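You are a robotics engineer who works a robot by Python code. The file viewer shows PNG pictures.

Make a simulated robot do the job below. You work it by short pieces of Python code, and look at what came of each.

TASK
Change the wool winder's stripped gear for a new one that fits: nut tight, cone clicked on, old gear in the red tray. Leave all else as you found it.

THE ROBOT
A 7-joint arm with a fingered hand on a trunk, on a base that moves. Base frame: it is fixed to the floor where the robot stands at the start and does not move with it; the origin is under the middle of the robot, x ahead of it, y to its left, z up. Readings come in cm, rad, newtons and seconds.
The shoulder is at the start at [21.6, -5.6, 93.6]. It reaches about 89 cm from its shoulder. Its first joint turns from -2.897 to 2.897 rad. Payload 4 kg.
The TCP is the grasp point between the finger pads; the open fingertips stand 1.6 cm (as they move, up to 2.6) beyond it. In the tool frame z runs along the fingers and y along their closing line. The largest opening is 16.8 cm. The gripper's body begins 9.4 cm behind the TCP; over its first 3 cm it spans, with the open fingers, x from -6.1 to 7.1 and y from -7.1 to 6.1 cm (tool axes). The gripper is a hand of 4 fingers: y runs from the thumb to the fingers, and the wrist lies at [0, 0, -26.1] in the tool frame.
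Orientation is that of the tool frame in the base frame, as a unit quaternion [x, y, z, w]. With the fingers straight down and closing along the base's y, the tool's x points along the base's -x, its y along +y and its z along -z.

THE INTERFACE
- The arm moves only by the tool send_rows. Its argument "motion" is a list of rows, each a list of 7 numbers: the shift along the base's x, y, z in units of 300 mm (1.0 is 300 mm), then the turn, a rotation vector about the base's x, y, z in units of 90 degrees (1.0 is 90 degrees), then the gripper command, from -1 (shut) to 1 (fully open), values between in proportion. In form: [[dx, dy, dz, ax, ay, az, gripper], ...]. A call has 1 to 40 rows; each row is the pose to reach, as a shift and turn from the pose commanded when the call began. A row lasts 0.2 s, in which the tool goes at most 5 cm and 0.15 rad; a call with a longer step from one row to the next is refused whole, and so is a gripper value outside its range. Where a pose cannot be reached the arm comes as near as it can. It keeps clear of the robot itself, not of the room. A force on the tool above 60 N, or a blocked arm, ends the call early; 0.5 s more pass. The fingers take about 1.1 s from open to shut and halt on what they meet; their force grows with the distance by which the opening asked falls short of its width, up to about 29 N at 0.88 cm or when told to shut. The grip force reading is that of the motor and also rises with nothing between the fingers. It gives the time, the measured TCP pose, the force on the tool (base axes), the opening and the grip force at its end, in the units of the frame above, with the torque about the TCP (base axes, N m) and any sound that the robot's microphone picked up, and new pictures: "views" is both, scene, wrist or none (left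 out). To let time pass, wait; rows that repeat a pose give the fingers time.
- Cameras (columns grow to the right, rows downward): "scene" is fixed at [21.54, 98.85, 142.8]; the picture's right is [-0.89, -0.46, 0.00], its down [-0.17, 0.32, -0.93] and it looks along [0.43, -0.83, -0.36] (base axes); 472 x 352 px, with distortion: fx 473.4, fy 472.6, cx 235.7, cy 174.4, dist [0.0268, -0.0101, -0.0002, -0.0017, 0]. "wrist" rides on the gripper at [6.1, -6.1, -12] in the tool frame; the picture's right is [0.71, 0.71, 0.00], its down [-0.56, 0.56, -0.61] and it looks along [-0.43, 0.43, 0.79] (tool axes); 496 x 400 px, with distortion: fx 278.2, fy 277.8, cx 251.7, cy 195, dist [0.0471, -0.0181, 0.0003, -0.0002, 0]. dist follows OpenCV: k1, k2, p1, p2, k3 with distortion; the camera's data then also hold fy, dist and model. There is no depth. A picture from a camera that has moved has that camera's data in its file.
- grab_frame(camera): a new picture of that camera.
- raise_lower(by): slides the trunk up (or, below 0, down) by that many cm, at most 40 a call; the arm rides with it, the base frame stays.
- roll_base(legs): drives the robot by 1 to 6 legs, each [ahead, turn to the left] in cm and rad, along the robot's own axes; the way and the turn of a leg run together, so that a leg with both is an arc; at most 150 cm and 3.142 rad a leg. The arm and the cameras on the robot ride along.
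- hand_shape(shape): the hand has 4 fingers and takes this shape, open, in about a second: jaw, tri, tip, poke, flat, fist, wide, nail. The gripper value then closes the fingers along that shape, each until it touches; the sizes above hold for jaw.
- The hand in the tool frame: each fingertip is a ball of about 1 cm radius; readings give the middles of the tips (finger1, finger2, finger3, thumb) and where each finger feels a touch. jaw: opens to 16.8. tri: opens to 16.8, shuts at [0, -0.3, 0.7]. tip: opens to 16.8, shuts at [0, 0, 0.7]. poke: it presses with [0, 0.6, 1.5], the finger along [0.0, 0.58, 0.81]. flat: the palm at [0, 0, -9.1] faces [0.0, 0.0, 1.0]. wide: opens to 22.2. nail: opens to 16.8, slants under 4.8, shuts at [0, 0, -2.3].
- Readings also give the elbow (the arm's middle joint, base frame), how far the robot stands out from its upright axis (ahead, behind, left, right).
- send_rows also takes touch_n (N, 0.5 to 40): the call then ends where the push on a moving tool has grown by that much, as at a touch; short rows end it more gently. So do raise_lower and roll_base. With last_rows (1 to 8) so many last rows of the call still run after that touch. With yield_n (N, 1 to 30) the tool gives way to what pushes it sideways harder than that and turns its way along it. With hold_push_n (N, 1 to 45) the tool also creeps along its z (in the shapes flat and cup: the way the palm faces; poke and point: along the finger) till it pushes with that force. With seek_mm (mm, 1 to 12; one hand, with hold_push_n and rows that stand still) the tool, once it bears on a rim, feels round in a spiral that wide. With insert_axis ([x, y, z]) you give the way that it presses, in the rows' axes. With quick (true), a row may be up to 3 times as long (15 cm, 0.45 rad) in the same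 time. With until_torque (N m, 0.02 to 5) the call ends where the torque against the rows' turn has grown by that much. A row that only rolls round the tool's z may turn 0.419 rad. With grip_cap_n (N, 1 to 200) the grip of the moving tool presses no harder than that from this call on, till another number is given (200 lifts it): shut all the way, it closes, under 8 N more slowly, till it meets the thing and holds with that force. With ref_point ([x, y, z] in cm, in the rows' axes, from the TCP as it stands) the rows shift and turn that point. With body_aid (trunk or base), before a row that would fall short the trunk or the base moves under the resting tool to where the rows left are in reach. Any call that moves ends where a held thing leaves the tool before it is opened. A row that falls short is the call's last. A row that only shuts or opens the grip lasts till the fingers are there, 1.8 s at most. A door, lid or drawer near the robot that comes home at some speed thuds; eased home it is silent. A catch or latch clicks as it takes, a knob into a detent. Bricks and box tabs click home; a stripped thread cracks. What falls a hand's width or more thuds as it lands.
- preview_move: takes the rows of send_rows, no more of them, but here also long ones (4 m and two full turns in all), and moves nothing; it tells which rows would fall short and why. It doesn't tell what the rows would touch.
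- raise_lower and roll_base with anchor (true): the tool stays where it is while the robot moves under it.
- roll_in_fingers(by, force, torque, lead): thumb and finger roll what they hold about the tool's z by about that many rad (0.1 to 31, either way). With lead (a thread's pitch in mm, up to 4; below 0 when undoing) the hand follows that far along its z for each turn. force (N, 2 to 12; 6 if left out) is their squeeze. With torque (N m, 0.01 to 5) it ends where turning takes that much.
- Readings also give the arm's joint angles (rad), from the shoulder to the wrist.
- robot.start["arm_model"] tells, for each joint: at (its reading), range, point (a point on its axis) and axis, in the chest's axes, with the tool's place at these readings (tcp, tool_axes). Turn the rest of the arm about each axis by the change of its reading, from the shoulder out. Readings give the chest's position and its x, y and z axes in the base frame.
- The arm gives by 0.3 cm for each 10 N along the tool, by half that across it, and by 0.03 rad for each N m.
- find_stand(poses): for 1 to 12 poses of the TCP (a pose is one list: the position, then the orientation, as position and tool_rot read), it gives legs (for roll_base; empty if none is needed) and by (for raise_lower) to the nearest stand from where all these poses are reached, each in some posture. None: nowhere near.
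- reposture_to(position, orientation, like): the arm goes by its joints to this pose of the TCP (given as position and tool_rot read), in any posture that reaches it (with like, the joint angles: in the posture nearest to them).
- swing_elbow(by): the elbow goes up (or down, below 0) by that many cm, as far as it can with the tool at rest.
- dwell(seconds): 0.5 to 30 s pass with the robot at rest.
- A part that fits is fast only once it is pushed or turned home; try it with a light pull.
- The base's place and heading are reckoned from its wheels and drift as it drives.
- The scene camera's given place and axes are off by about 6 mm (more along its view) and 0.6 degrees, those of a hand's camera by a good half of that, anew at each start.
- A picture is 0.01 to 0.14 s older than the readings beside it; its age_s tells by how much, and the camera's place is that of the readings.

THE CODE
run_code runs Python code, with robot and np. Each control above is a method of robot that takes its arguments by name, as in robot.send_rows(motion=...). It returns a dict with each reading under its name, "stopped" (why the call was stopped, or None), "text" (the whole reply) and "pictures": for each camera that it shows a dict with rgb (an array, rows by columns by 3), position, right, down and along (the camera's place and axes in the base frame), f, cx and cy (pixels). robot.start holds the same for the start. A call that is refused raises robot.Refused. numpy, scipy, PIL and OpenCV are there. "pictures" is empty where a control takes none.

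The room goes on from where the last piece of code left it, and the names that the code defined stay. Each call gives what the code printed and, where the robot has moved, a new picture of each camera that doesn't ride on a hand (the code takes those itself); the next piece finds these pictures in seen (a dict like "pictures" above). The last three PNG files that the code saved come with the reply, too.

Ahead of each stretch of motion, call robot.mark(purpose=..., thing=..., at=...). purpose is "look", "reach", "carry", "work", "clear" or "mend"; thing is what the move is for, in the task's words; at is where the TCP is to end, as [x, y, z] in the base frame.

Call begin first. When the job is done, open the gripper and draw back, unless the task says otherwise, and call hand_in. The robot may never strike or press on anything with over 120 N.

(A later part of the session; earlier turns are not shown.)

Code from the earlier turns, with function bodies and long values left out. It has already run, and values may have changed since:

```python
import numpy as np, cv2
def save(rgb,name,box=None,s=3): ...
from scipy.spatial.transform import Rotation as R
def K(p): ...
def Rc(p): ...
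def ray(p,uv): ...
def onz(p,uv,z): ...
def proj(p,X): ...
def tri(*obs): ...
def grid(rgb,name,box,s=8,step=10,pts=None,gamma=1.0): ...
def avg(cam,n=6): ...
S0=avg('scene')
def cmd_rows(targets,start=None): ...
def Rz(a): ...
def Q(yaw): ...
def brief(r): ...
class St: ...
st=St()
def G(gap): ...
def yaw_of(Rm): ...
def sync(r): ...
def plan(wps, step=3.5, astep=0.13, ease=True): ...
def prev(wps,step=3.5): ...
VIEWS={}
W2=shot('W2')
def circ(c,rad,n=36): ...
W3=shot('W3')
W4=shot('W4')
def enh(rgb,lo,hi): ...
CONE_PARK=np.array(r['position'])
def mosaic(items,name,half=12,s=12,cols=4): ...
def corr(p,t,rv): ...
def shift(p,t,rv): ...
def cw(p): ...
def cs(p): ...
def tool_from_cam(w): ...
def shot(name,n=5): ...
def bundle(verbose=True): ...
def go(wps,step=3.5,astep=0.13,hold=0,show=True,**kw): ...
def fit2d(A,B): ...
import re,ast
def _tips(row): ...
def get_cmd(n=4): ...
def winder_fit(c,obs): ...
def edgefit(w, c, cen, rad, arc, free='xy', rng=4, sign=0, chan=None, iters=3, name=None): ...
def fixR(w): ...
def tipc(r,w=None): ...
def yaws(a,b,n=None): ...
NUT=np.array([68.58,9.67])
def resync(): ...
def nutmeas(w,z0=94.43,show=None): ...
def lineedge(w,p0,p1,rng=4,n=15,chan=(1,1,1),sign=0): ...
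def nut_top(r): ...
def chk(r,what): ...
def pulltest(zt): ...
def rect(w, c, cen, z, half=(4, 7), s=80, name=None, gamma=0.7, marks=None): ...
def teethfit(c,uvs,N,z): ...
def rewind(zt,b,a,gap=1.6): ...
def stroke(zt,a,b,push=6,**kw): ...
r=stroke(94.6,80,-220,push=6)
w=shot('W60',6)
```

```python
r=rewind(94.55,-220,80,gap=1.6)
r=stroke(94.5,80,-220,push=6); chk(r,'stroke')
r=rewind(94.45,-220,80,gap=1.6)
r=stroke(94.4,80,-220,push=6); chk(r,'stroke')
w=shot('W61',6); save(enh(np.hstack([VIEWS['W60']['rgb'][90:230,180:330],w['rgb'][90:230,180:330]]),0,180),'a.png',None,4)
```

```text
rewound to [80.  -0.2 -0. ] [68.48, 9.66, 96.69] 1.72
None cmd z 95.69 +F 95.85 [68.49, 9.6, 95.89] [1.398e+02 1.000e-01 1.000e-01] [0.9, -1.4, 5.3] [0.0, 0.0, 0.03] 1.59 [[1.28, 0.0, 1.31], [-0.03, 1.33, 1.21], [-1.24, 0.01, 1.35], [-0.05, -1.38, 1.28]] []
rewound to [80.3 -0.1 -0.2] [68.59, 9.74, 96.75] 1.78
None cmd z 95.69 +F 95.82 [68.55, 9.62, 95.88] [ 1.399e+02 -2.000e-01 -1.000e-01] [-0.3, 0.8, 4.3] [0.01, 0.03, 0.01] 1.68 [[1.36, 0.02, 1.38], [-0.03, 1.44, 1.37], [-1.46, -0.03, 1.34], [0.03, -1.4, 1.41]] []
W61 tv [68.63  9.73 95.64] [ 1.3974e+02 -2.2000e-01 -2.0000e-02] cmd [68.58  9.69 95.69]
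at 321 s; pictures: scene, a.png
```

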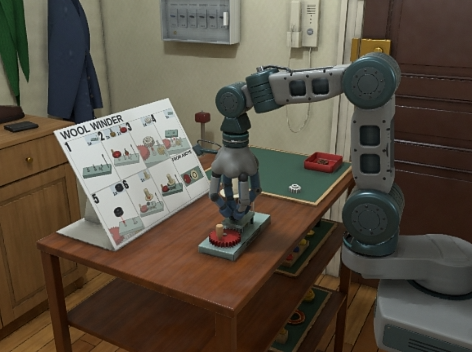

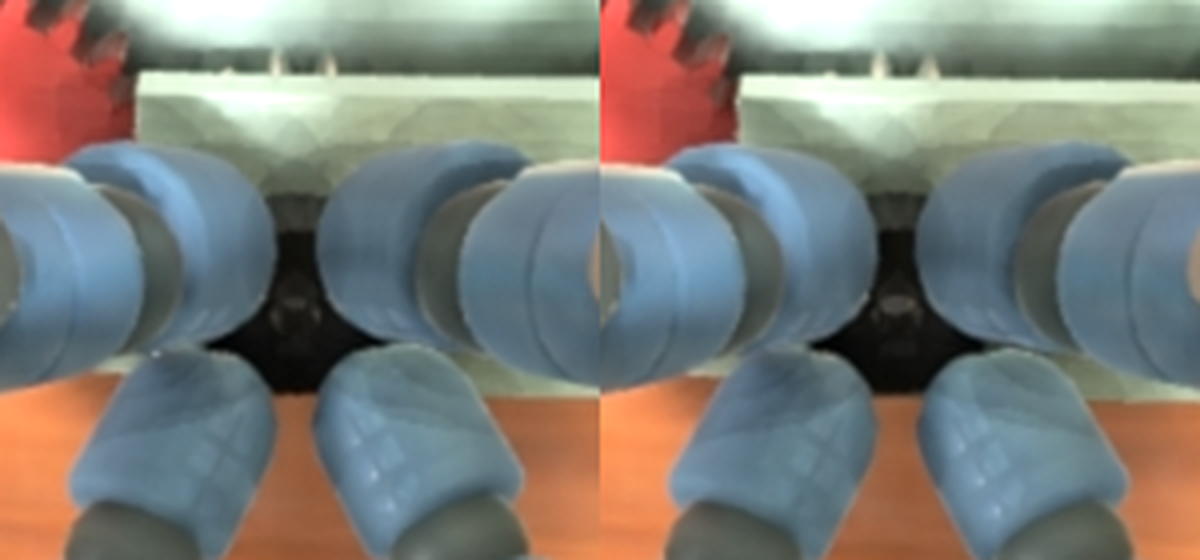

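```python
r=rewind(94.4,-220,80,gap=1.6)
r=stroke(94.35,80,-220,push=8,until_torque=0.09)
print(r['text'])
w=shot('W62',6); save(enh(np.hstack([VIEWS['W61']['rgb'][90:230,180:330],w['rgb'][90:230,180:330]]),0,180),'a.png',None,4)
```

```text
rewound to [80.  -0.2 -0.1] [68.68, 9.65, 96.56] 1.49
None cmd z 95.40 +F 95.65 [68.56, 9.56, 95.7] [ 1.398e+02 -4.000e-01  1.000e-01] [0.2, -0.9, 8.3] [-0.02, 0.03, 0.03] 1.77 [[1.35, 0.01, 1.27], [-0.05, 1.32, 1.26], [-1.35, -0.04, 1.34], [0.0, -1.3, 1.28]] []
time_s: 329.9
position: [68.56, 9.56, 95.7]
tool_rot: [0.939, -0.344, 0.003, -0.002]
wrist_force: [0.2, -0.9, 8.3]
ft_torque: [-0.02, 0.03, 0.03]
finger_gap: 1.77
finger_force: 0.1
shape: jaw
fingertips: [[1.75, -0.02, 0.73], [-0.01, 1.72, 0.72], [-1.64, -0.02, 0.68], [0.04, -1.78, 0.6]]
touch: [[1.35, 0.01, 1.27], [-0.05, 1.32, 1.26], [-1.35, -0.04, 1.34], [0.0, -1.3, 1.28]]
joint angles: [-0.471, 0.407, -0.012, 1.941, -0.003, 1.218, 2.342]
elbow: [41.72, 7.8, 127.73]
joints allow a turn about the tool's z of: [0.698, -5.76]
trunk travel left (down, up): [-49.8, 9.2]
robot x, y, heading: [17.4, -0.02, 0.0]
stands out: [62.4, 25.8, 26.7, 26.7]
chest position: [16.54, -0.09, 101.59]
chest axes: [[0.9999, 0.0006, 0.0106], [-0.0006, 1.0, 0.0], [-0.0106, 0.0, 0.9999]]
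W62 tv [68.58  9.75 95.64] [ 1.3969e+02 -3.4000e-01  4.0000e-02] cmd [68.57  9.65 95.4 ]
at 330 s; pictures: scene, a.png
```

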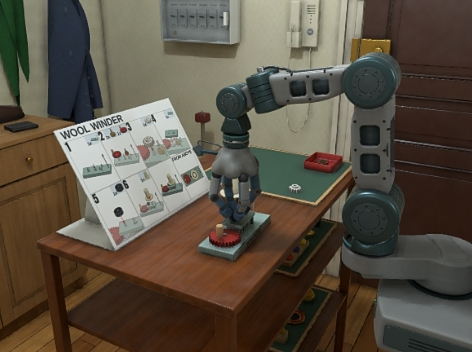

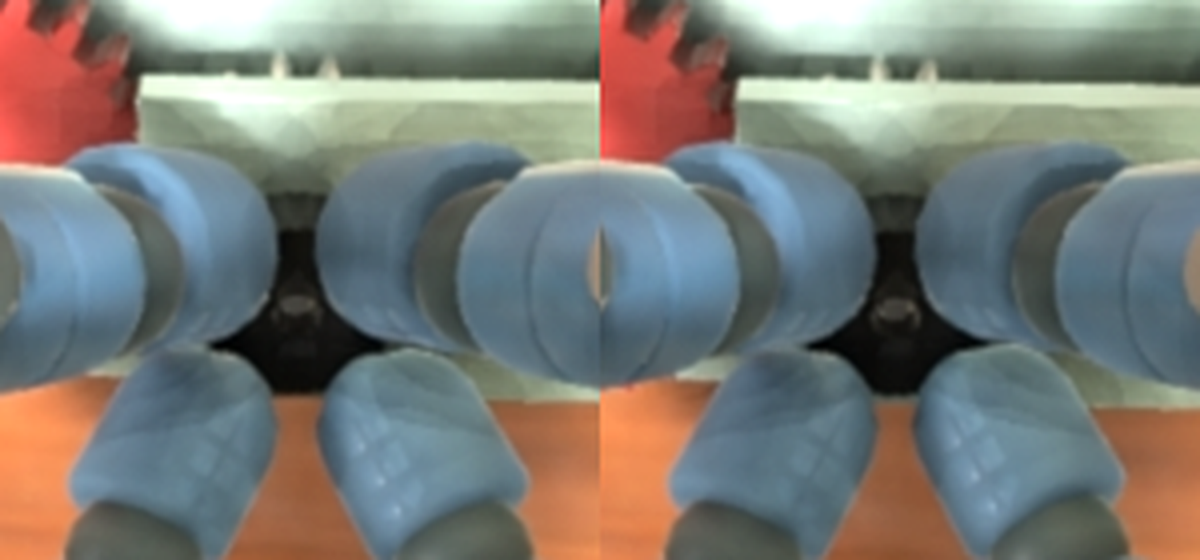

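```python
r=rewind(94.35,-220,80,gap=1.6)
r=stroke(94.3,80,-220,push=8,until_torque=0.07)
print(r['text'])
w=shot('W63',6); save(enh(np.hstack([VIEWS['W62']['rgb'][90:230,180:330],w['rgb'][90:230,180:330]]),0,180),'a.png',None,4)
```

```text
rewound to [79.9 -0.2 -0.3] [68.57, 9.43, 96.49] 1.9
None cmd z 95.50 +F 95.74 [68.55, 9.62, 95.86] [139.5  -0.2   0.4] [-0.2, -0.3, 7.9] [-0.08, 0.05, 0.03] 1.44 [[1.35, 0.03, 1.4], [0.04, 1.34, 1.37], [-1.27, 0.03, 1.45], [0.06, -1.25, 1.39]] []
time_s: 339.2
position: [68.55, 9.62, 95.86]
tool_rot: [0.938, -0.346, 0.0, -0.004]
wrist_force: [-0.2, -0.3, 7.9]
ft_torque: [-0.08, 0.05, 0.03]
finger_gap: 1.44
finger_force: 0.0
shape: jaw
fingertips: [[1.9, -0.07, 0.82], [0.05, 1.58, 0.6], [-1.76, -0.01, 0.71], [0.02, -1.63, 0.63]]
touch: [[1.35, 0.03, 1.4], [0.04, 1.34, 1.37], [-1.27, 0.03, 1.45], [0.06, -1.25, 1.39]]
joint angles: [-0.466, 0.407, -0.01, 1.936, -0.019, 1.223, 2.356]
elbow: [41.78, 7.74, 127.55]
joints allow a turn about the tool's z of: [0.698, -5.76]
trunk travel left (down, up): [-49.8, 9.2]
robot x, y, heading: [17.41, -0.02, 0.0]
stands out: [62.5, 25.8, 26.7, 26.7]
chest position: [16.55, -0.1, 101.59]
chest axes: [[0.9999, 0.0005, 0.0106], [-0.0005, 1.0, 0.0001], [-0.0106, -0.0001, 0.9999]]
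W63 tv [68.67  9.73 95.76] [139.47  -0.14   0.39] cmd [68.57  9.68 95.5 ]
at 339 s; pictures: scene, a.png
```

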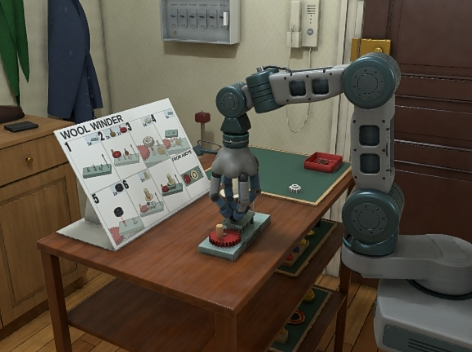

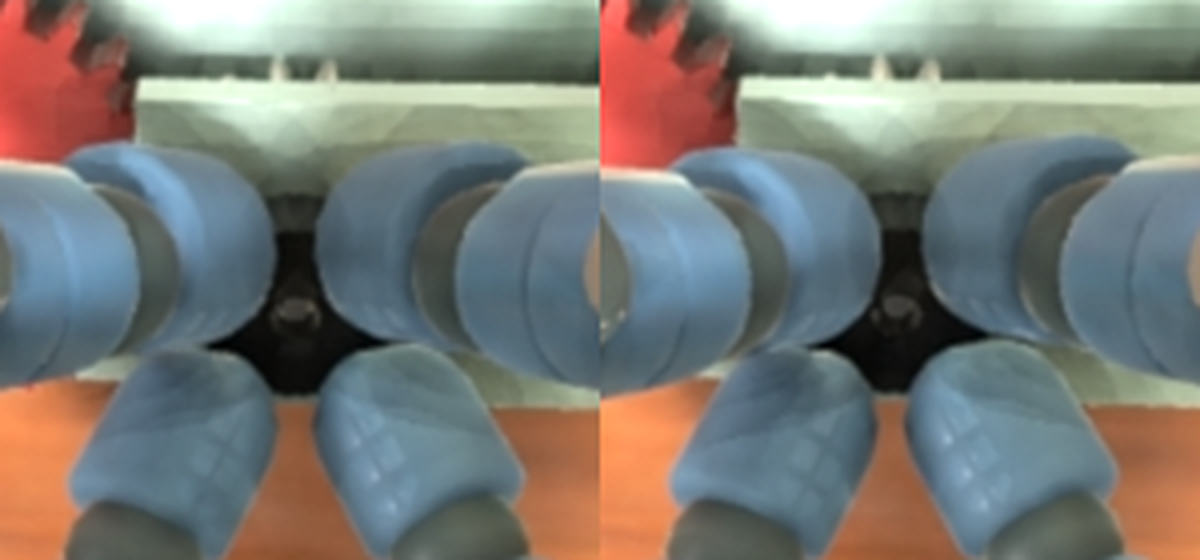

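```python
r=go([((*NUT,96.0),None,G(2.6)),((*NUT,95.9),-208,G(3.4)),((*NUT,94.8),None,None)],step=0.4,astep=0.25,show=False); chk(r,'regrip')
r=go([(None,None,G(1.2))],hold=2,grip_cap_n=22)
w0=shot('W64',6)
r=go([(None,-236,None)],astep=0.03,until_torque=0.2)
print(yaw_of(R.from_quat(r['tool_rot'])).round(1))
w=shot('W65',6); save(enh(np.hstack([w0['rgb'][90:230,180:330],w['rgb'][90:230,180:330]]),0,180),'a.png',None,4)
```

```text
{'stopped': None, 'time_s': 342.2, 'position': [68.51, 9.7, 94.7], 'tool_rot': [0.969, -0.245, 0.0, -0.002], 'wrist_force': [-0.8, 0.4, 0.9], 'ft_torque': [-0.02, 0.02, -0.16], 'finger_gap': 2.31, 'finger_force': 21.7, 'fingertips': [[1.98, 0.02, 0.61], [-0.05, 2.01, 0.59], [-1.92, 0.04, 0.62], [0.09, -1.87, 0.54]]}
    mean force: [-0.65, -0.1, 0.08] | touch: [[1.34, -0.13, 0.6], [0.04, 1.42, 0.58], [-1.28, 0.13, 0.57], [-0.14, -1.22, 0.61]] | joint angles: [-0.442, 0.365, -0.007, 1.967, -0.012, 1.19, 2.155] | joints allow a turn about the tool's z of: [0.873, -5.585]
W64 tv [68.75  9.78 94.66] [1.5164e+02 2.0000e-02 1.7000e-01] cmd [68.58  9.67 94.8 ]
{'stopped': 'stopped in row 12: the torque grew by the amount asked; the commanded pose is now the measured one', 'time_s': 346.1, 'position': [68.53, 9.7, 94.67], 'tool_rot': [0.928, -0.373, 0.002, 0.0], 'wrist_force': [-0.5, 0.7, 1.3], 'ft_torque': [-0.03, -0.01, 0.13], 'finger_gap': 2.28, 'finger_force': 21.8, 'fingertips': [[1.98, 0.02, 0.61], [-0.05, 2.01, 0.59], [-1.92, 0.04, 0.62], [0.09, -1.87, 0.54]]}
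    touch: [[1.39, -0.12, 0.66], [0.1, 1.36, 0.59], [-1.3, 0.11, 0.53], [-0.08, -1.24, 0.6]] | joint angles: [-0.48, 0.419, 0.002, 1.96, -0.003, 1.189, 2.4] | joints allow a turn about the tool's z of: [0.698, -5.76] | stopped in row 12: the torque grew by the amount asked; the commanded pose is now the measured one
[ 1.362e+02 -2.000e-01 -1.000e-01]
W65 tv [68.78  9.74 94.68] [ 1.362e+02 -2.000e-01 -2.000e-02] cmd [68.58  9.67 94.8 ]
at 346 s; pictures: scene, a.png
```

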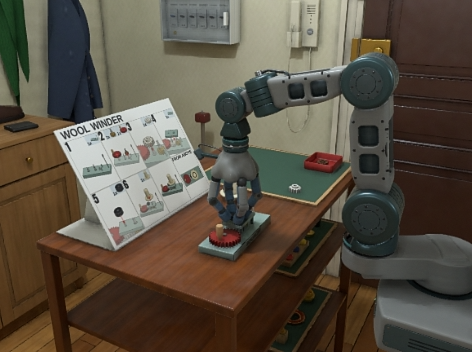

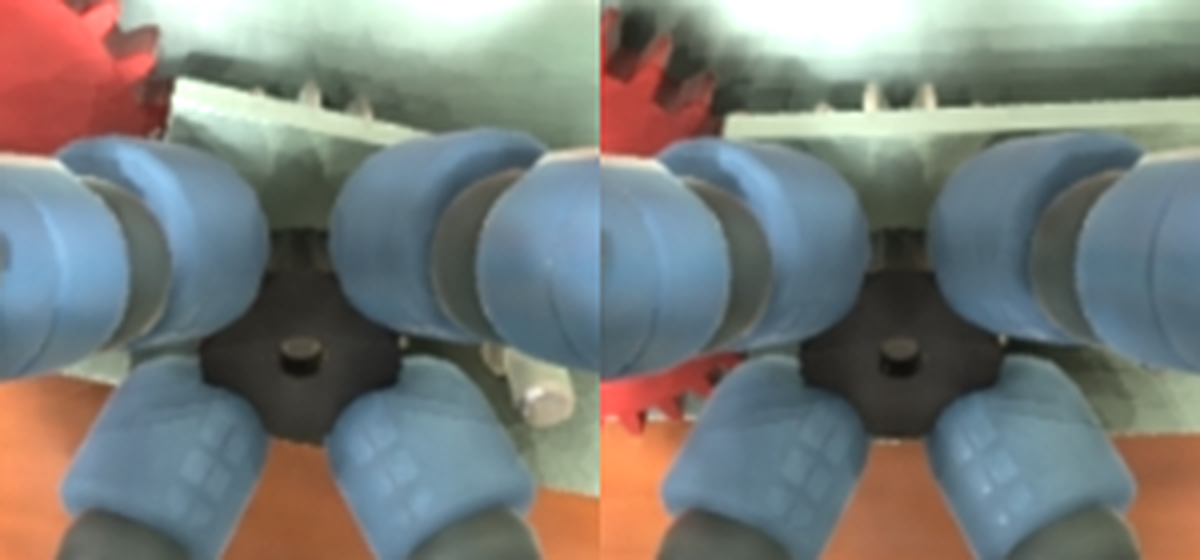

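```python
st.p=get_cmd()[0]; st.R=R.from_quat(r['tool_rot']); y=-223.8; print(st.p)
for k in range(4):
    y-=3.2
    r=go([(None,y,None)],astep=0.03,hold=1,until_torque=0.25,show=False)
    print(y,r['stopped'],yaw_of(R.from_quat(r['tool_rot'])).round(1),r['ft_torque'],r['wrist_force'],r['finger_force'],re.findall(r'touch: .*|heard.*',r['text']))
    if r['stopped'] or r['ft_torque'][2]>0.3: break
w=shot('W66',6); save(enh(np.hstack([VIEWS['W65']['rgb'][90:230,180:330],w['rgb'][90:230,180:330]]),0,180),'a.png',None,4)
```

```text
[68.5875  9.6625 94.675 ]
-227.0 None [ 1.335e+02 -0.000e+00  1.000e-01] [-0.01, 0.02, 0.31] [2.2, 0.8, 1.7] 22.5 ['touch: [[1.38, -0.09, 0.58], [0.04, 1.25, 0.58], [-1.23, 0.13, 0.6], [-0.12, -1.27, 0.67]]']
W66 tv [68.73  9.64 94.65] [ 1.3339e+02  8.0000e-02 -4.0000e-02] cmd [68.59  9.66 94.67]
at 347 s; pictures: scene, a.png
```

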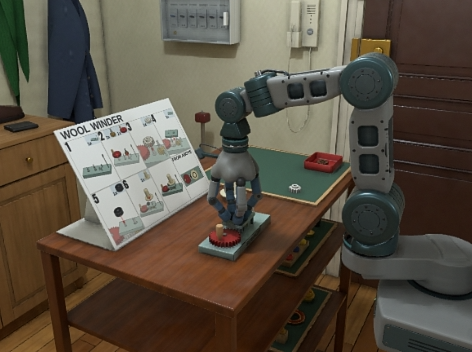

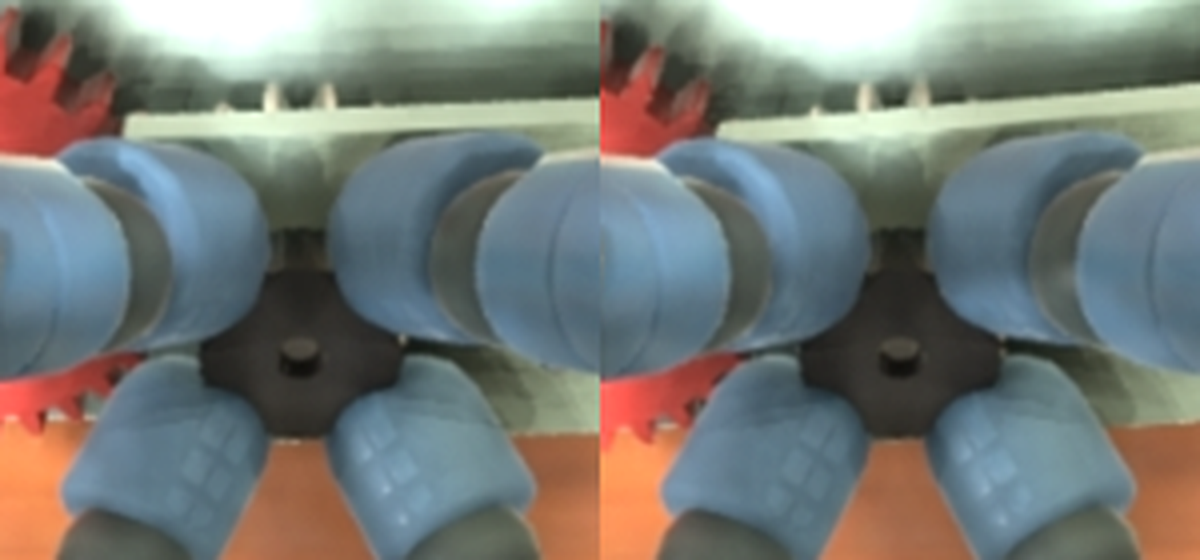

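```python
ims=[VIEWS[n]['rgb'] for n in ('W64','W65','W66')]
save(np.vstack([np.hstack([enh(i[140:162,240:270],0,90) for i in ims]),np.hstack([enh(i[188:208,240:270],0,140) for i in ims])]),'a.png',None,14)
```

```text
at 347 s; pictures: a.png
```

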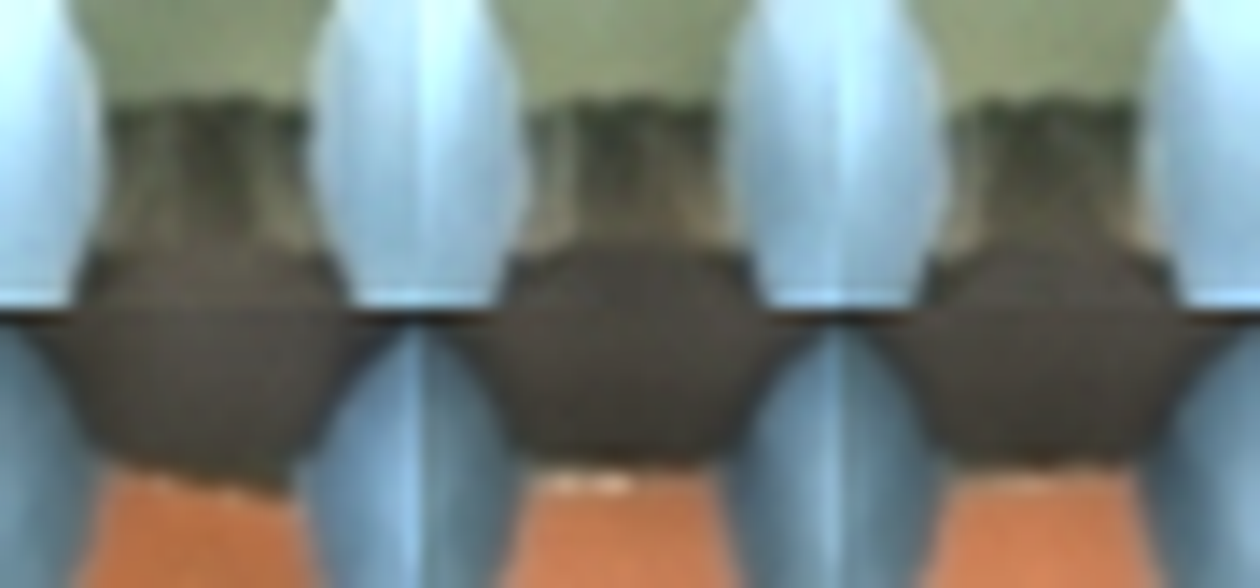

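```python
robot.mark(purpose='clear',thing='nut',at=[*NUT,98])
r=go([(None,None,G(2.9)),(None,None,G(3.6)),(None,None,G(4.2))],hold=1)
r=go([((*NUT,97.2),None,None)],step=1.3,show=False); chk(r,'up')
w=shot('W67',6); save(enh(w['rgb'][80:240,160:360],0,220),'b.png',None,4.5)
robot.mark(purpose='reach',thing='cone',at=CONE_PARK.tolist())
CP=np.array([79.98,-10.96])
wp=[((70,9.5,99.5),-205,G(5)),((74,7.5,102),-160,G(6)),((78.5,1,103),-110,G(6.5)),((80,-7,102),-65,None),((*CP,99.5),-45,None)]
print(prev(wp).split('\n')[0])
r=go(wp,step=3,astep=0.145,hold=1); chk(r,'to cone')
w=shot('W68',6); c=cw(w)
grid(w['rgb'],'a.png',(170,50,340,230),5,pts=np.vstack([proj(c,circ((79.95,-10.8,96.35),1.55,18)),proj(c,circ((79.95,-10.8,89.95),3.8,24))]))
```

```text
{'stopped': None, 'time_s': 348.8, 'position': [68.74, 9.74, 94.72], 'tool_rot': [0.917, -0.399, 0.001, -0.001], 'wrist_force': [0.0, -0.3, 0.2], 'ft_torque': [0.01, 0.03, 0.01], 'finger_gap': 4.37, 'finger_force': 0.0, 'fingertips': [[3.08, 0.01, 0.6], [-0.05, 3.0, 0.7], [-2.98, -0.08, 0.57], [0.03, -3.05, 0.61]]}
    mean force: [0.19, 0.56, 1.03] | joint angles: [-0.487, 0.431, 0.007, 1.955, -0.005, 1.192, 2.456] | joints allow a turn about the tool's z of: [0.524, -5.934]
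W67 tv [68.83  9.7  97.23] [ 1.3302e+02 -6.0000e-02  1.0000e-01] cmd [68.58  9.67 97.2 ]
would fall short: row 27 (row 27: joint 7 at its end (1 is at the shoulder); short by 0.3 cm and 1.169 rad; another posture of the arm reaches the last pose; with body_aid the robot looks for a place from which the rows are in reach)
{'stopped': None, 'time_s': 355.2, 'position': [80.04, -10.96, 99.47], 'tool_rot': [0.383, 0.924, -0.001, 0.002], 'wrist_force': [-0.1, 0.2, 0.3], 'ft_torque': [0.03, -0.03, 0.0], 'finger_gap': 6.29, 'finger_force': 0.1, 'fingertips': [[4.15, 0.02, 0.68], [-0.02, 4.24, 0.74], [-4.19, -0.01, 0.67], [0.07, -4.12, 0.67]]}
    joint angles: [0.29, -0.15, 0.387, 1.295, 0.035, 1.464, -0.958] | joints allow a turn about the tool's z of: [5.061, -2.094]
W68 tv [ 80.1  -10.85  99.49] [-45.1   -0.38  -0.17] cmd [ 79.98 -10.96  99.5 ]
at 355 s; pictures: scene, b.png, a.png
```

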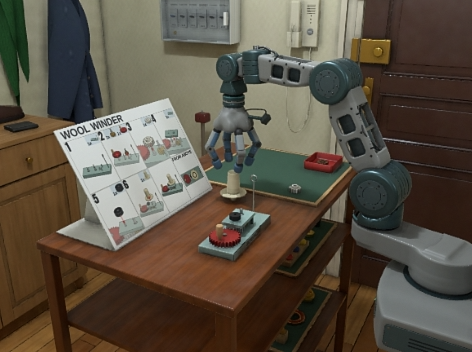

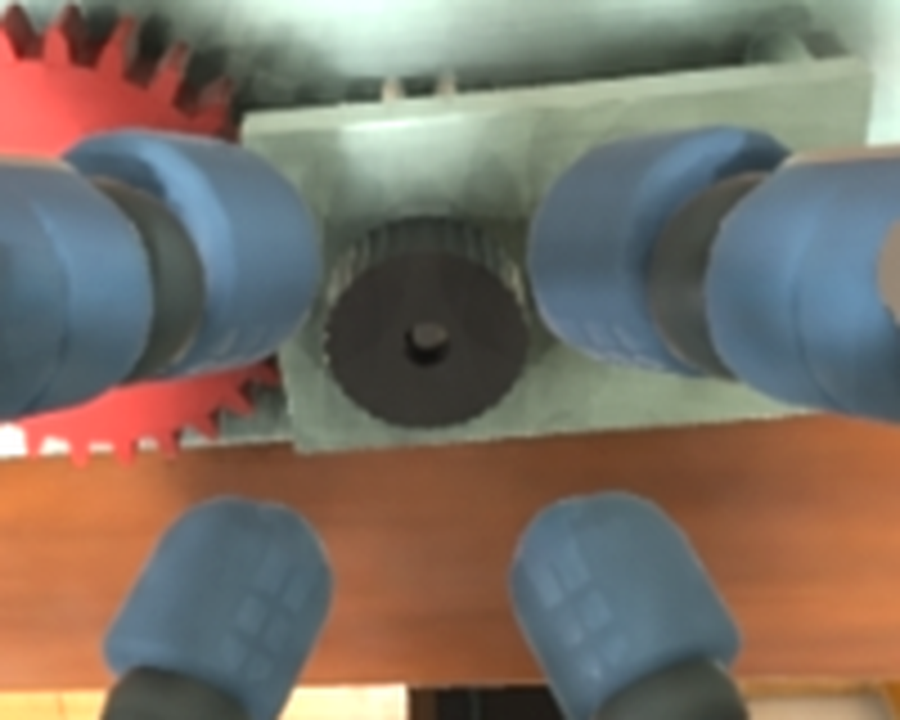

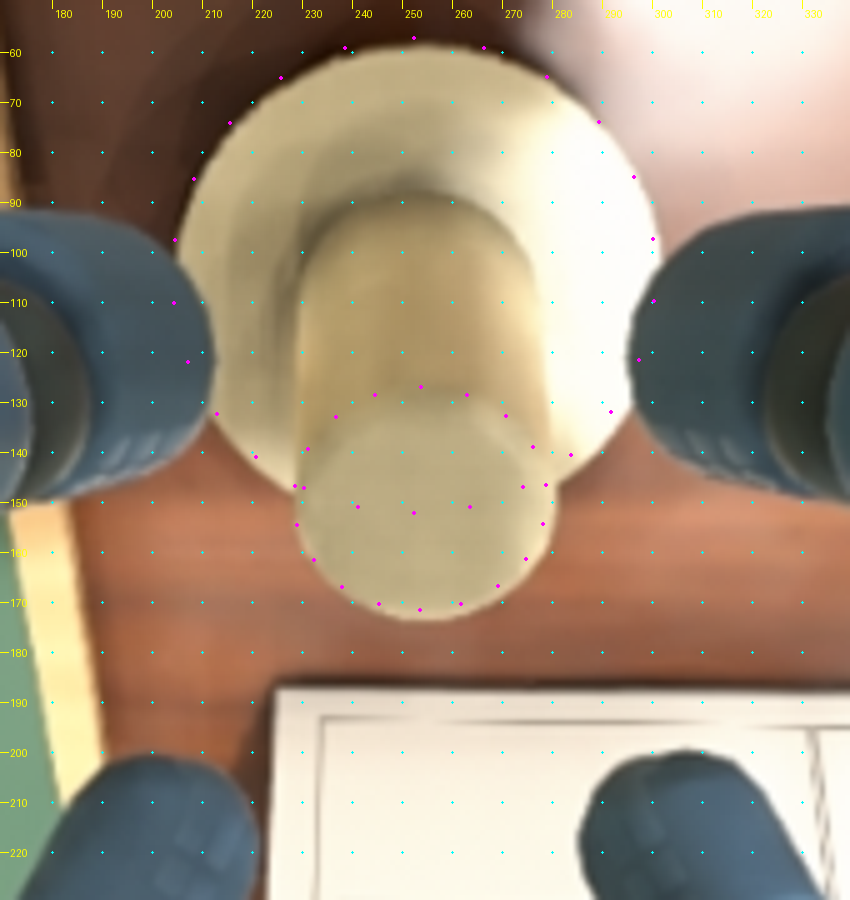

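```python
CP=np.array([79.96,-10.85])
r=go([((*CP,96),None,G(5)),((*CP,93.7),None,G(4.4))],step=1.8,hold=1,show=False); chk(r,'down')
r=go([(None,None,G(3.6)),(None,None,G(3.0)),(None,None,G(2.0))],hold=2,grip_cap_n=25)
w=shot('W69',6)
robot.mark(purpose='carry',thing='cone',at=[68.75,6.1,98.85])
SP=np.array([68.76,6.13])
r=go([((*CP,95.5),None,None)],step=0.9,show=False); chk(r,'lift')
r=go([((80,-8,99.5),None,None),((78.5,0,102.5),None,None),((74,5,103.5),-43,None),((70,6.1,103),-42,None),((*SP,102.2),None,None),((*SP,101.0),None,None)],step=2.8,hold=1); chk(r,'carry')
w=shot('W70',8); W70=w
save(np.hstack([VIEWS['W4']['rgb'][30:260,120:460],w['rgb'][30:260,120:460]]),'a.png',None,2)
s=avg('scene',10); grid(enh(s['rgb'],0,200),'b.png',(218,180,268,230),16)
```

```text
{'stopped': None, 'time_s': 358.2, 'position': [79.88, -10.77, 93.7], 'tool_rot': [0.384, 0.923, 0.0, 0.002], 'wrist_force': [0.4, -0.7, -0.9], 'ft_torque': [0.01, 0.01, -0.03], 'finger_gap': 3.72, 'finger_force': 24.7, 'fingertips': [[2.46, -0.01, 0.45], [-0.07, 2.4, 0.51], [-2.35, 0.02, 0.51], [-0.03, -2.41, 0.51]]}
    mean force: [-0.04, 0.09, 0.18] | touch: [[1.67, -0.06, 0.5], [0.04, 1.66, 0.56], [-1.73, -0.04, 0.47], [-0.01, -1.72, 0.55]] | joint angles: [0.298, -0.161, 0.4, 1.477, 0.014, 1.269, -0.934] | joints allow a turn about the tool's z of: [4.189, -2.094]
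W69 tv [ 79.85 -10.79  93.76] [-45.14  -0.27  -0.26] cmd [ 79.96 -10.85  93.7 ]
{'stopped': None, 'time_s': 362.3, 'position': [68.61, 6.17, 100.94], 'tool_rot': [0.361, 0.933, 0.0, -0.001], 'wrist_force': [1.0, 0.4, -1.2], 'ft_torque': [0.0, 0.02, -0.01], 'finger_gap': 3.72, 'finger_force': 25.1, 'fingertips': [[2.46, -0.01, 0.45], [0.01, 2.28, 0.46], [-2.35, 0.02, 0.51], [-0.03, -2.41, 0.51]]}
    touch: [[1.71, -0.02, 0.53], [0.0, 1.67, 0.51], [-1.73, 0.04, 0.42], [0.01, -1.68, 0.49]] | joint angles: [0.066, -0.304, -0.066, 1.812, -0.014, 1.405, -0.583] | joints allow a turn about the tool's z of: [4.014, -2.618]
W70 tv [ 68.66   6.13 100.91] [-4.23e+01  0.00e+00  3.00e-02] cmd [ 68.76   6.13 101.  ]
at 362 s; pictures: scene, a.png, b.png
```

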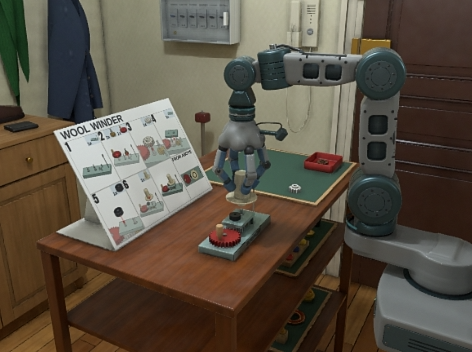

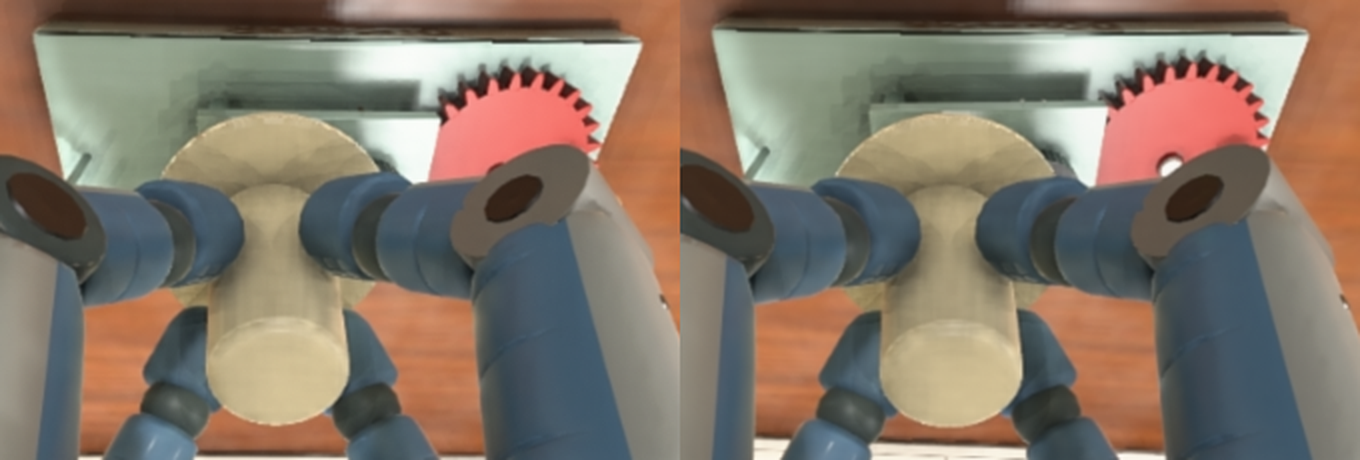

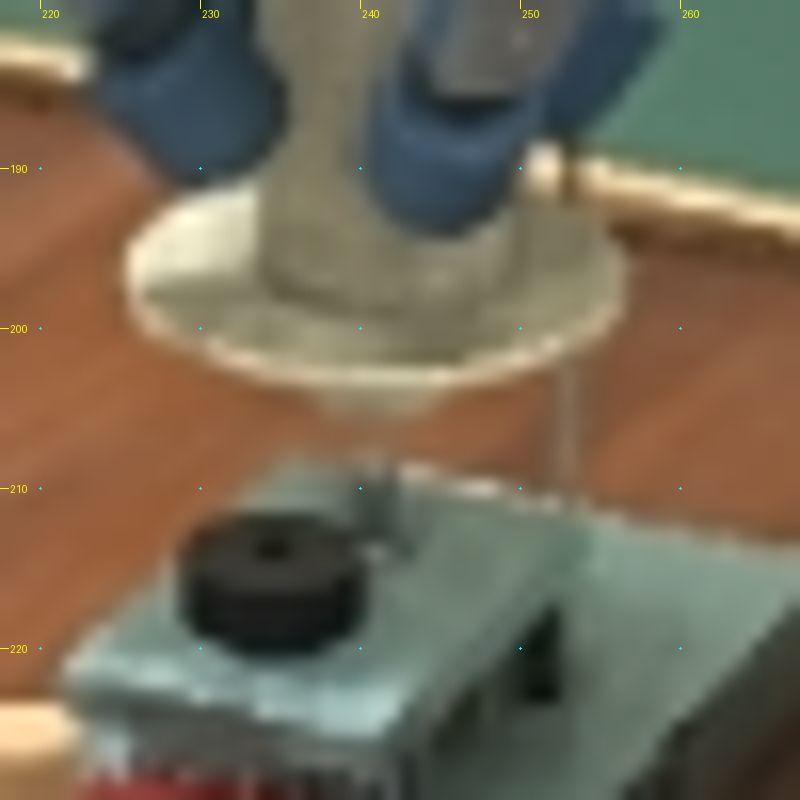

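```python
mosaic([(W70,(136.5,44.7),'b1'),(W70,(434.5,46.5),'b2'),(W4,(136,46.7),'W4 b1'),(W4,(441,51.2),'W4 b2'),(W3,(128.7,51.5),'W3 b1'),(W3,(453.5,56.7),'W3 b2')],'a.png')
def conepos(w,b1,b2,dzf=3.7):
    c=cw(w); B1=onz(c,b1,89.95);B2=onz(c,b2,89.95); ex=(B2-B1)[:2]; L=np.linalg.norm(ex); ex/=L; ey=np.array([ex[1],-ex[0]]); mid=(B1+B2)[:2]/2
    yw=yaw_of(w['Rv'])[0]; t=w['tv']
    f,e,_=edgefit(w,c,(t[0],t[1],t[2]-dzf),3.83,np.arange(225+yw-45,225+yw+46,3),'xy',chan=(1,0,-1),sign=-1,rng=6)
    tp,e2,_=edgefit(w,c,(t[0],t[1],t[2]+2.6),1.6,np.arange(45+yw-65,45+yw+66,4),'xy',chan=(0,1,0.3),sign=0,rng=5)
    print('L %.2f'%L,'ang %.1f'%np.degrees(np.arctan2(-ex[0],ex[1])),'flange',np.round([(f[:2]-mid)@ex,(f[:2]-mid)@ey],2),'in hand',(f[:2]-t[:2]).round(2),round(e,2),'top in hand',(tp[:2]-t[:2]).round(2),round(e2,2))
conepos(W3,(128.7,51.5),(453.5,56.7)); conepos(W4,(136,46.7),(441,51.2)); conepos(W70,(136.3,44.7),(434.5,46.5))
```

```text
L 21.87 ang -1.0 flange [-2.51  4.29] in hand [-0.02  0.16] 0.14 top in hand [0.15 0.17] 0.11
L 21.99 ang -1.0 flange [-2.55  4.26] in hand [-0.02  0.16] 0.11 top in hand [0.18 0.18] 0.1
L 21.77 ang 2.2 flange [-2.55  4.39] in hand [-0.   -0.01] 0.14 top in hand [0.26 0.03] 0.06
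at 362 s; pictures: a.png
```

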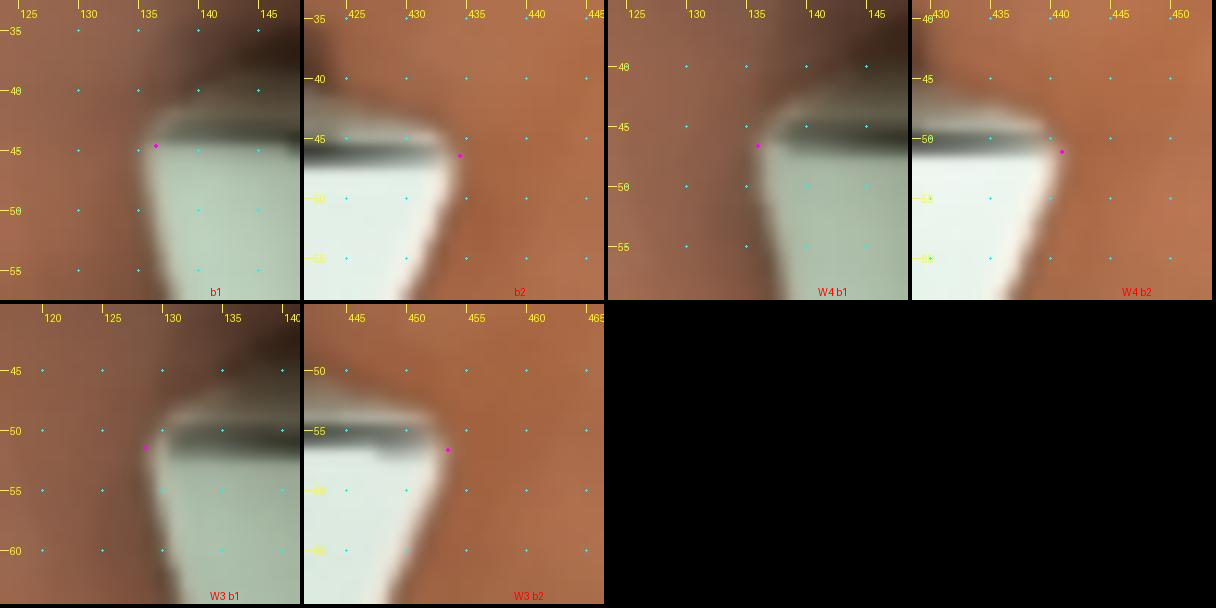

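```python
SP=np.array([68.71,6.12])
r=go([((*SP,100.6),None,None),((*SP,98.6),None,None)],step=0.15,touch_n=3.5)
s=avg('scene',10); grid(enh(s['rgb'],0,200),'b.png',(218,180,268,230),14)
```

```text
{'stopped': None, 'time_s': 366.3, 'position': [68.71, 6.07, 98.72], 'tool_rot': [0.361, 0.932, 0.001, 0.001], 'wrist_force': [0.3, 1.0, 0.3], 'ft_torque': [-0.01, -0.03, 0.0], 'finger_gap': 3.72, 'finger_force': 25.2, 'fingertips': [[2.25, -0.02, 0.45], [0.01, 2.28, 0.46], [-2.35, 0.02, 0.51], [-0.03, -2.41, 0.51]]}
    touch: [[1.72, -0.04, 0.51], [-0.05, 1.7, 0.46], [-1.7, 0.0, 0.56], [0.04, -1.71, 0.6]] | joint angles: [0.072, -0.309, -0.059, 1.887, -0.012, 1.323, -0.583] | joints allow a turn about the tool's z of: [3.84, -2.618] | heard: snap
at 366 s; pictures: scene, b.png
```

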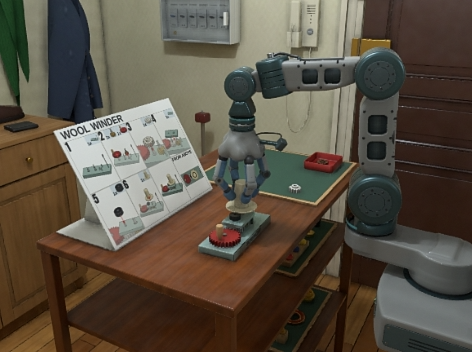

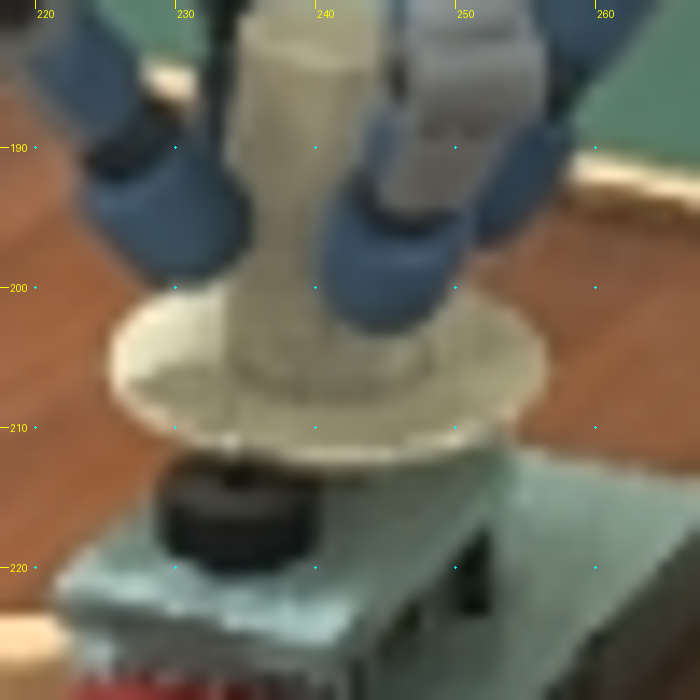

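```python
robot.mark(purpose='work',thing='cone',at=[*SP,98.6])
r=go([((*SP,98.3),None,None)],step=0.08,hold=2,touch_n=6)
st.p=get_cmd()[0]; print(st.p)
r=go([((*SP,98.78),None,None)],step=0.08,hold=3)
```

```text
{'stopped': "stopped in row 5: the force on the tool changed by as much as was asked; the commanded pose now lies on the row's line, as far along as the tool got", 'time_s': 367.8, 'position': [68.72, 6.07, 98.68], 'tool_rot': [0.361, 0.933, 0.0, 0.0], 'wrist_force': [-0.6, 0.2, 3.2], 'ft_torque': [0.01, 0.01, 0.0], 'finger_gap': 3.72, 'finger_force': 25.0, 'fingertips': [[2.25, -0.02, 0.45], [0.01, 2.28, 0.46], [-2.35, 0.02, 0.51], [-0.03, -2.41, 0.51]]}
    touch: [[1.77, 0.01, 0.48], [0.01, 1.71, 0.52], [-1.65, 0.02, 0.45], [0.11, -1.7, 0.54]] | joint angles: [0.072, -0.309, -0.056, 1.883, -0.01, 1.325, -0.585] | joints allow a turn about the tool's z of: [3.84, -2.618] | stopped in row 5: the force on the tool changed by as much as was asked; the commanded pose now lies on the row's line, as far along as the tool got
[68.734375  6.1      98.58125 ]
{'stopped': None, 'time_s': 369.6, 'position': [68.68, 6.16, 98.77], 'tool_rot': [0.361, 0.933, 0.0, 0.0], 'wrist_force': [-1.4, -1.3, -3.2], 'ft_torque': [0.0, 0.08, -0.01], 'finger_gap': 3.63, 'finger_force': 25.3, 'fingertips': [[2.25, -0.02, 0.45], [0.01, 2.28, 0.46], [-2.35, 0.02, 0.51], [-0.03, -2.41, 0.51]]}
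    mean force: [-0.42, 0.18, -2.63] | touch: [[1.74, 0.08, 0.5], [0.0, 1.74, 0.54], [-1.69, 0.0, 0.51], [-0.02, -1.78, 0.43]] | joint angles: [0.072, -0.307, -0.058, 1.88, -0.01, 1.33, -0.585] | joints allow a turn about the tool's z of: [3.84, -2.618]
at 370 s; pictures: scene
```

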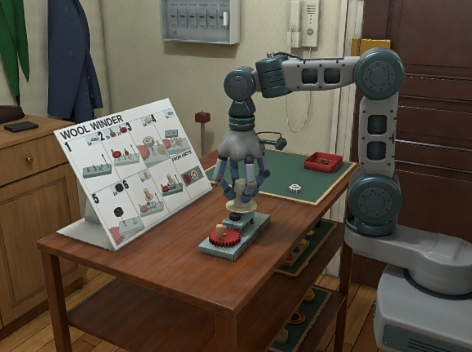

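```python
robot.mark(purpose='clear',thing='cone',at=[60,-2,112])
r=go([((*SP,98.68),None,None),(None,None,G(3.8)),(None,None,G(5.5)),(None,None,G(7))],hold=1)
r=go([((*SP,105.8),None,G(8))],step=2.5,show=False); chk(r,'up')
w=shot('W71',6)
save(np.hstack([W2['rgb'][20:200,140:420],w['rgb'][20:200,140:420]]),'a.png',None,2.4)
r=go([((66,3.5,110),-38,G(12)),((60,-2,112),-30,1)],step=3,hold=2)
w=shot('W72',6); save(w['rgb'],'b.png',None,2)
SF=avg('scene',10); save(np.hstack([S0['rgb'][135:275,170:370],SF['rgb'][135:275,170:370]]),'c.png',None,3.6)
```

```text
{'stopped': None, 'time_s': 371.6, 'position': [68.69, 6.19, 98.72], 'tool_rot': [0.361, 0.933, 0.0, 0.0], 'wrist_force': [-1.0, 0.3, 1.0], 'ft_torque': [0.0, -0.02, -0.02], 'finger_gap': 7.14, 'finger_force': 0.1, 'fingertips': [[4.4, 0.02, 0.64], [-0.01, 4.41, 0.56], [-4.45, 0.0, 0.52], [-0.02, -4.35, 0.62]]}
    mean force: [0.14, 0.13, -0.01] | joint angles: [0.072, -0.309, -0.058, 1.881, -0.01, 1.326, -0.585] | joints allow a turn about the tool's z of: [3.84, -2.618]
W71 tv [ 68.65   6.18 105.7 ] [-42.3   -0.07  -0.15] cmd [ 68.71   6.12 105.8 ]
{'stopped': None, 'time_s': 374.3, 'position': [60.07, -2.0, 112.1], 'tool_rot': [0.262, 0.965, -0.001, 0.0], 'wrist_force': [0.4, -0.2, -0.1], 'ft_torque': [-0.01, 0.0, 0.01], 'finger_gap': 16.79, 'finger_force': 0.1, 'fingertips': [[9.37, -0.01, 0.64], [-0.01, 9.38, 0.67], [-9.33, 0.05, 0.73], [0.01, -9.4, 0.63]]}
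    mean force: [-0.54, -0.44, -0.02] | joint angles: [0.246, -0.344, -0.339, 1.679, 0.002, 1.81, -0.944] | joints allow a turn about the tool's z of: [4.538, -2.269]
W72 tv [ 59.97  -1.89 111.89] [-3.039e+01 -2.000e-02 -2.000e-02] cmd [ 60.  -2. 112.]
at 374 s; pictures: scene, a.png, b.png, c.png
```

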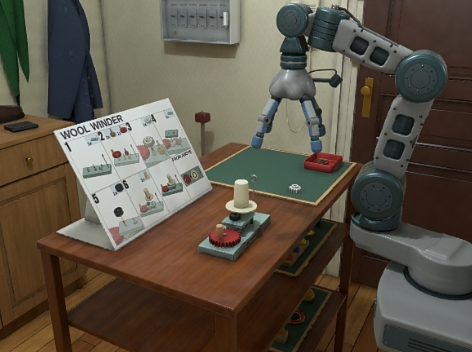

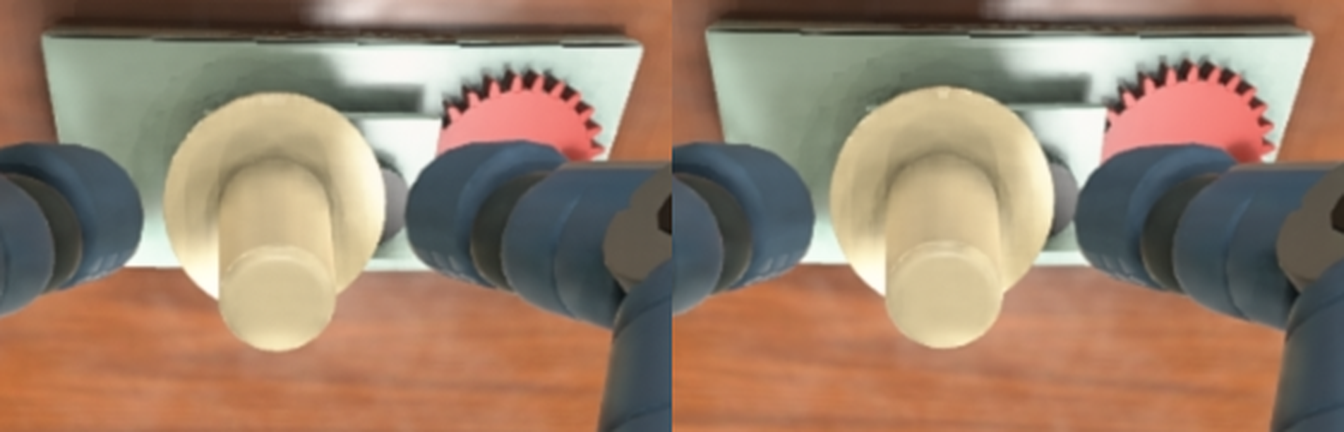

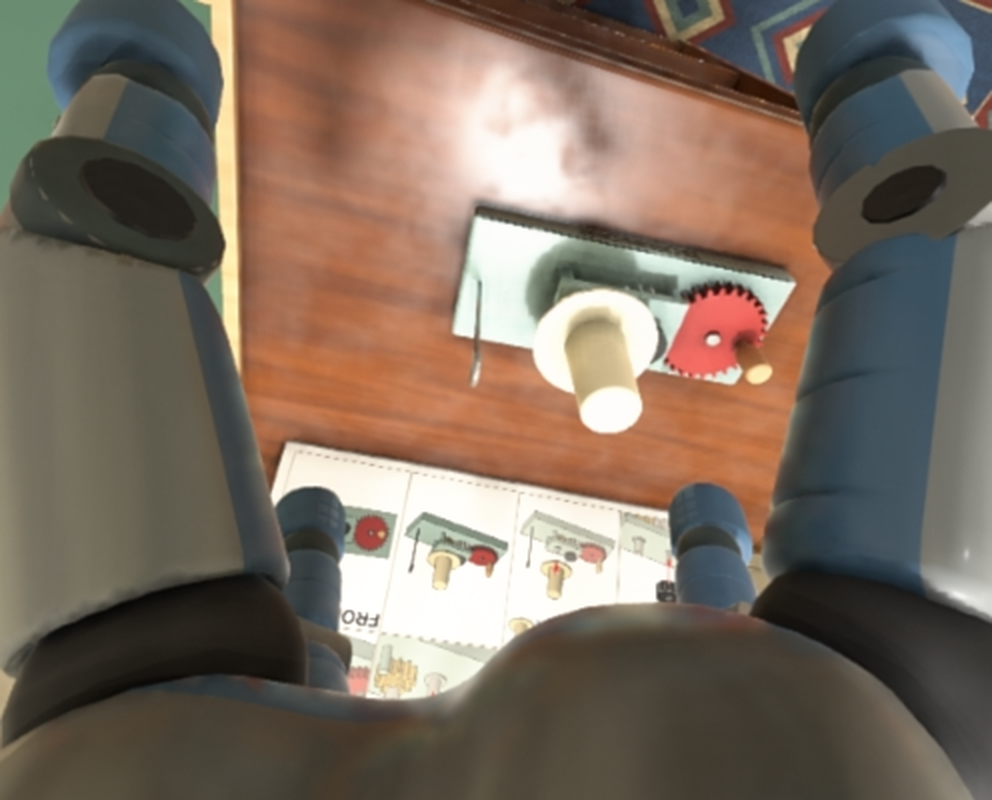

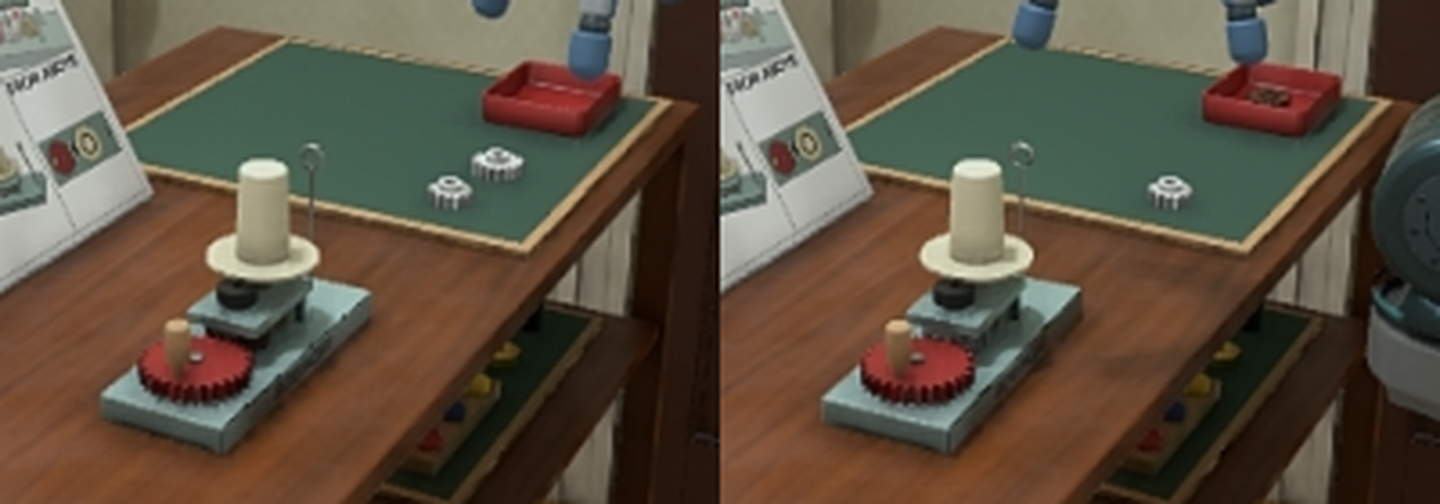

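```python
d=np.abs(S0['rgb'].astype(int)-SF['rgb'].astype(int)).max(2)
save(np.hstack([SF['rgb'],np.repeat(np.clip(d*4,0,255).astype(np.uint8)[...,None],3,2)]),'a.png',None,1.6)
```

```text
at 374 s; pictures: a.png
```

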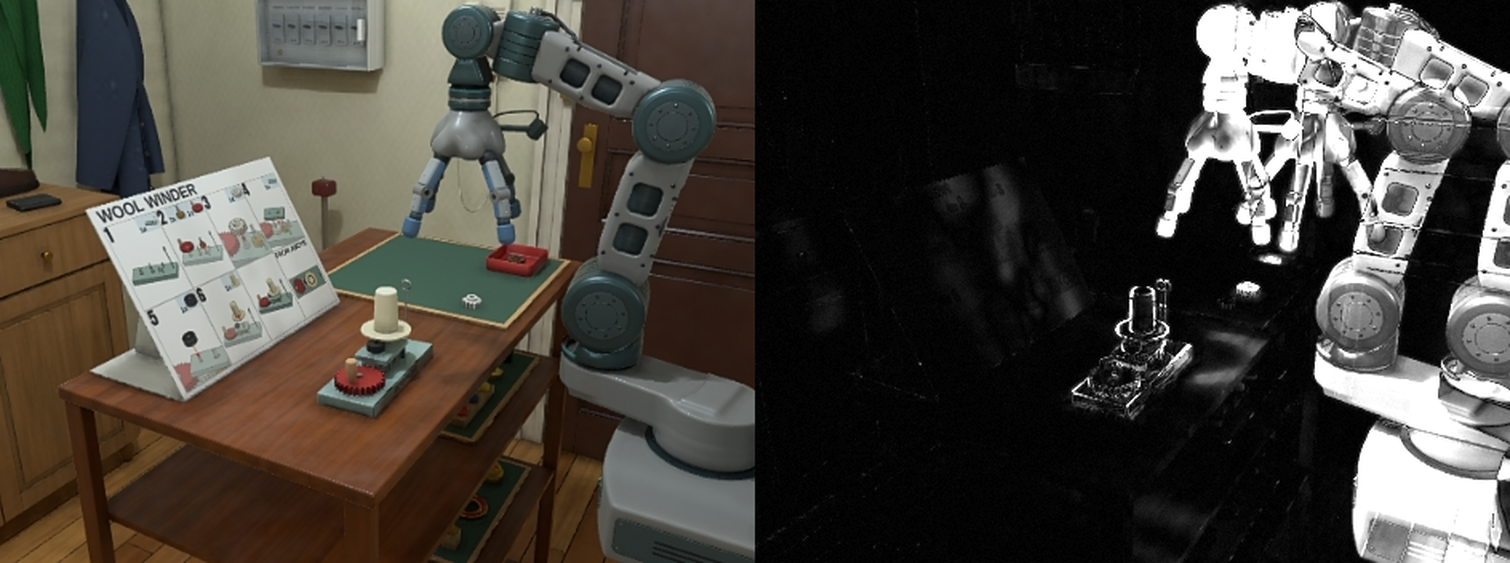

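Request:
hand_in()

```text
Handed in.
```

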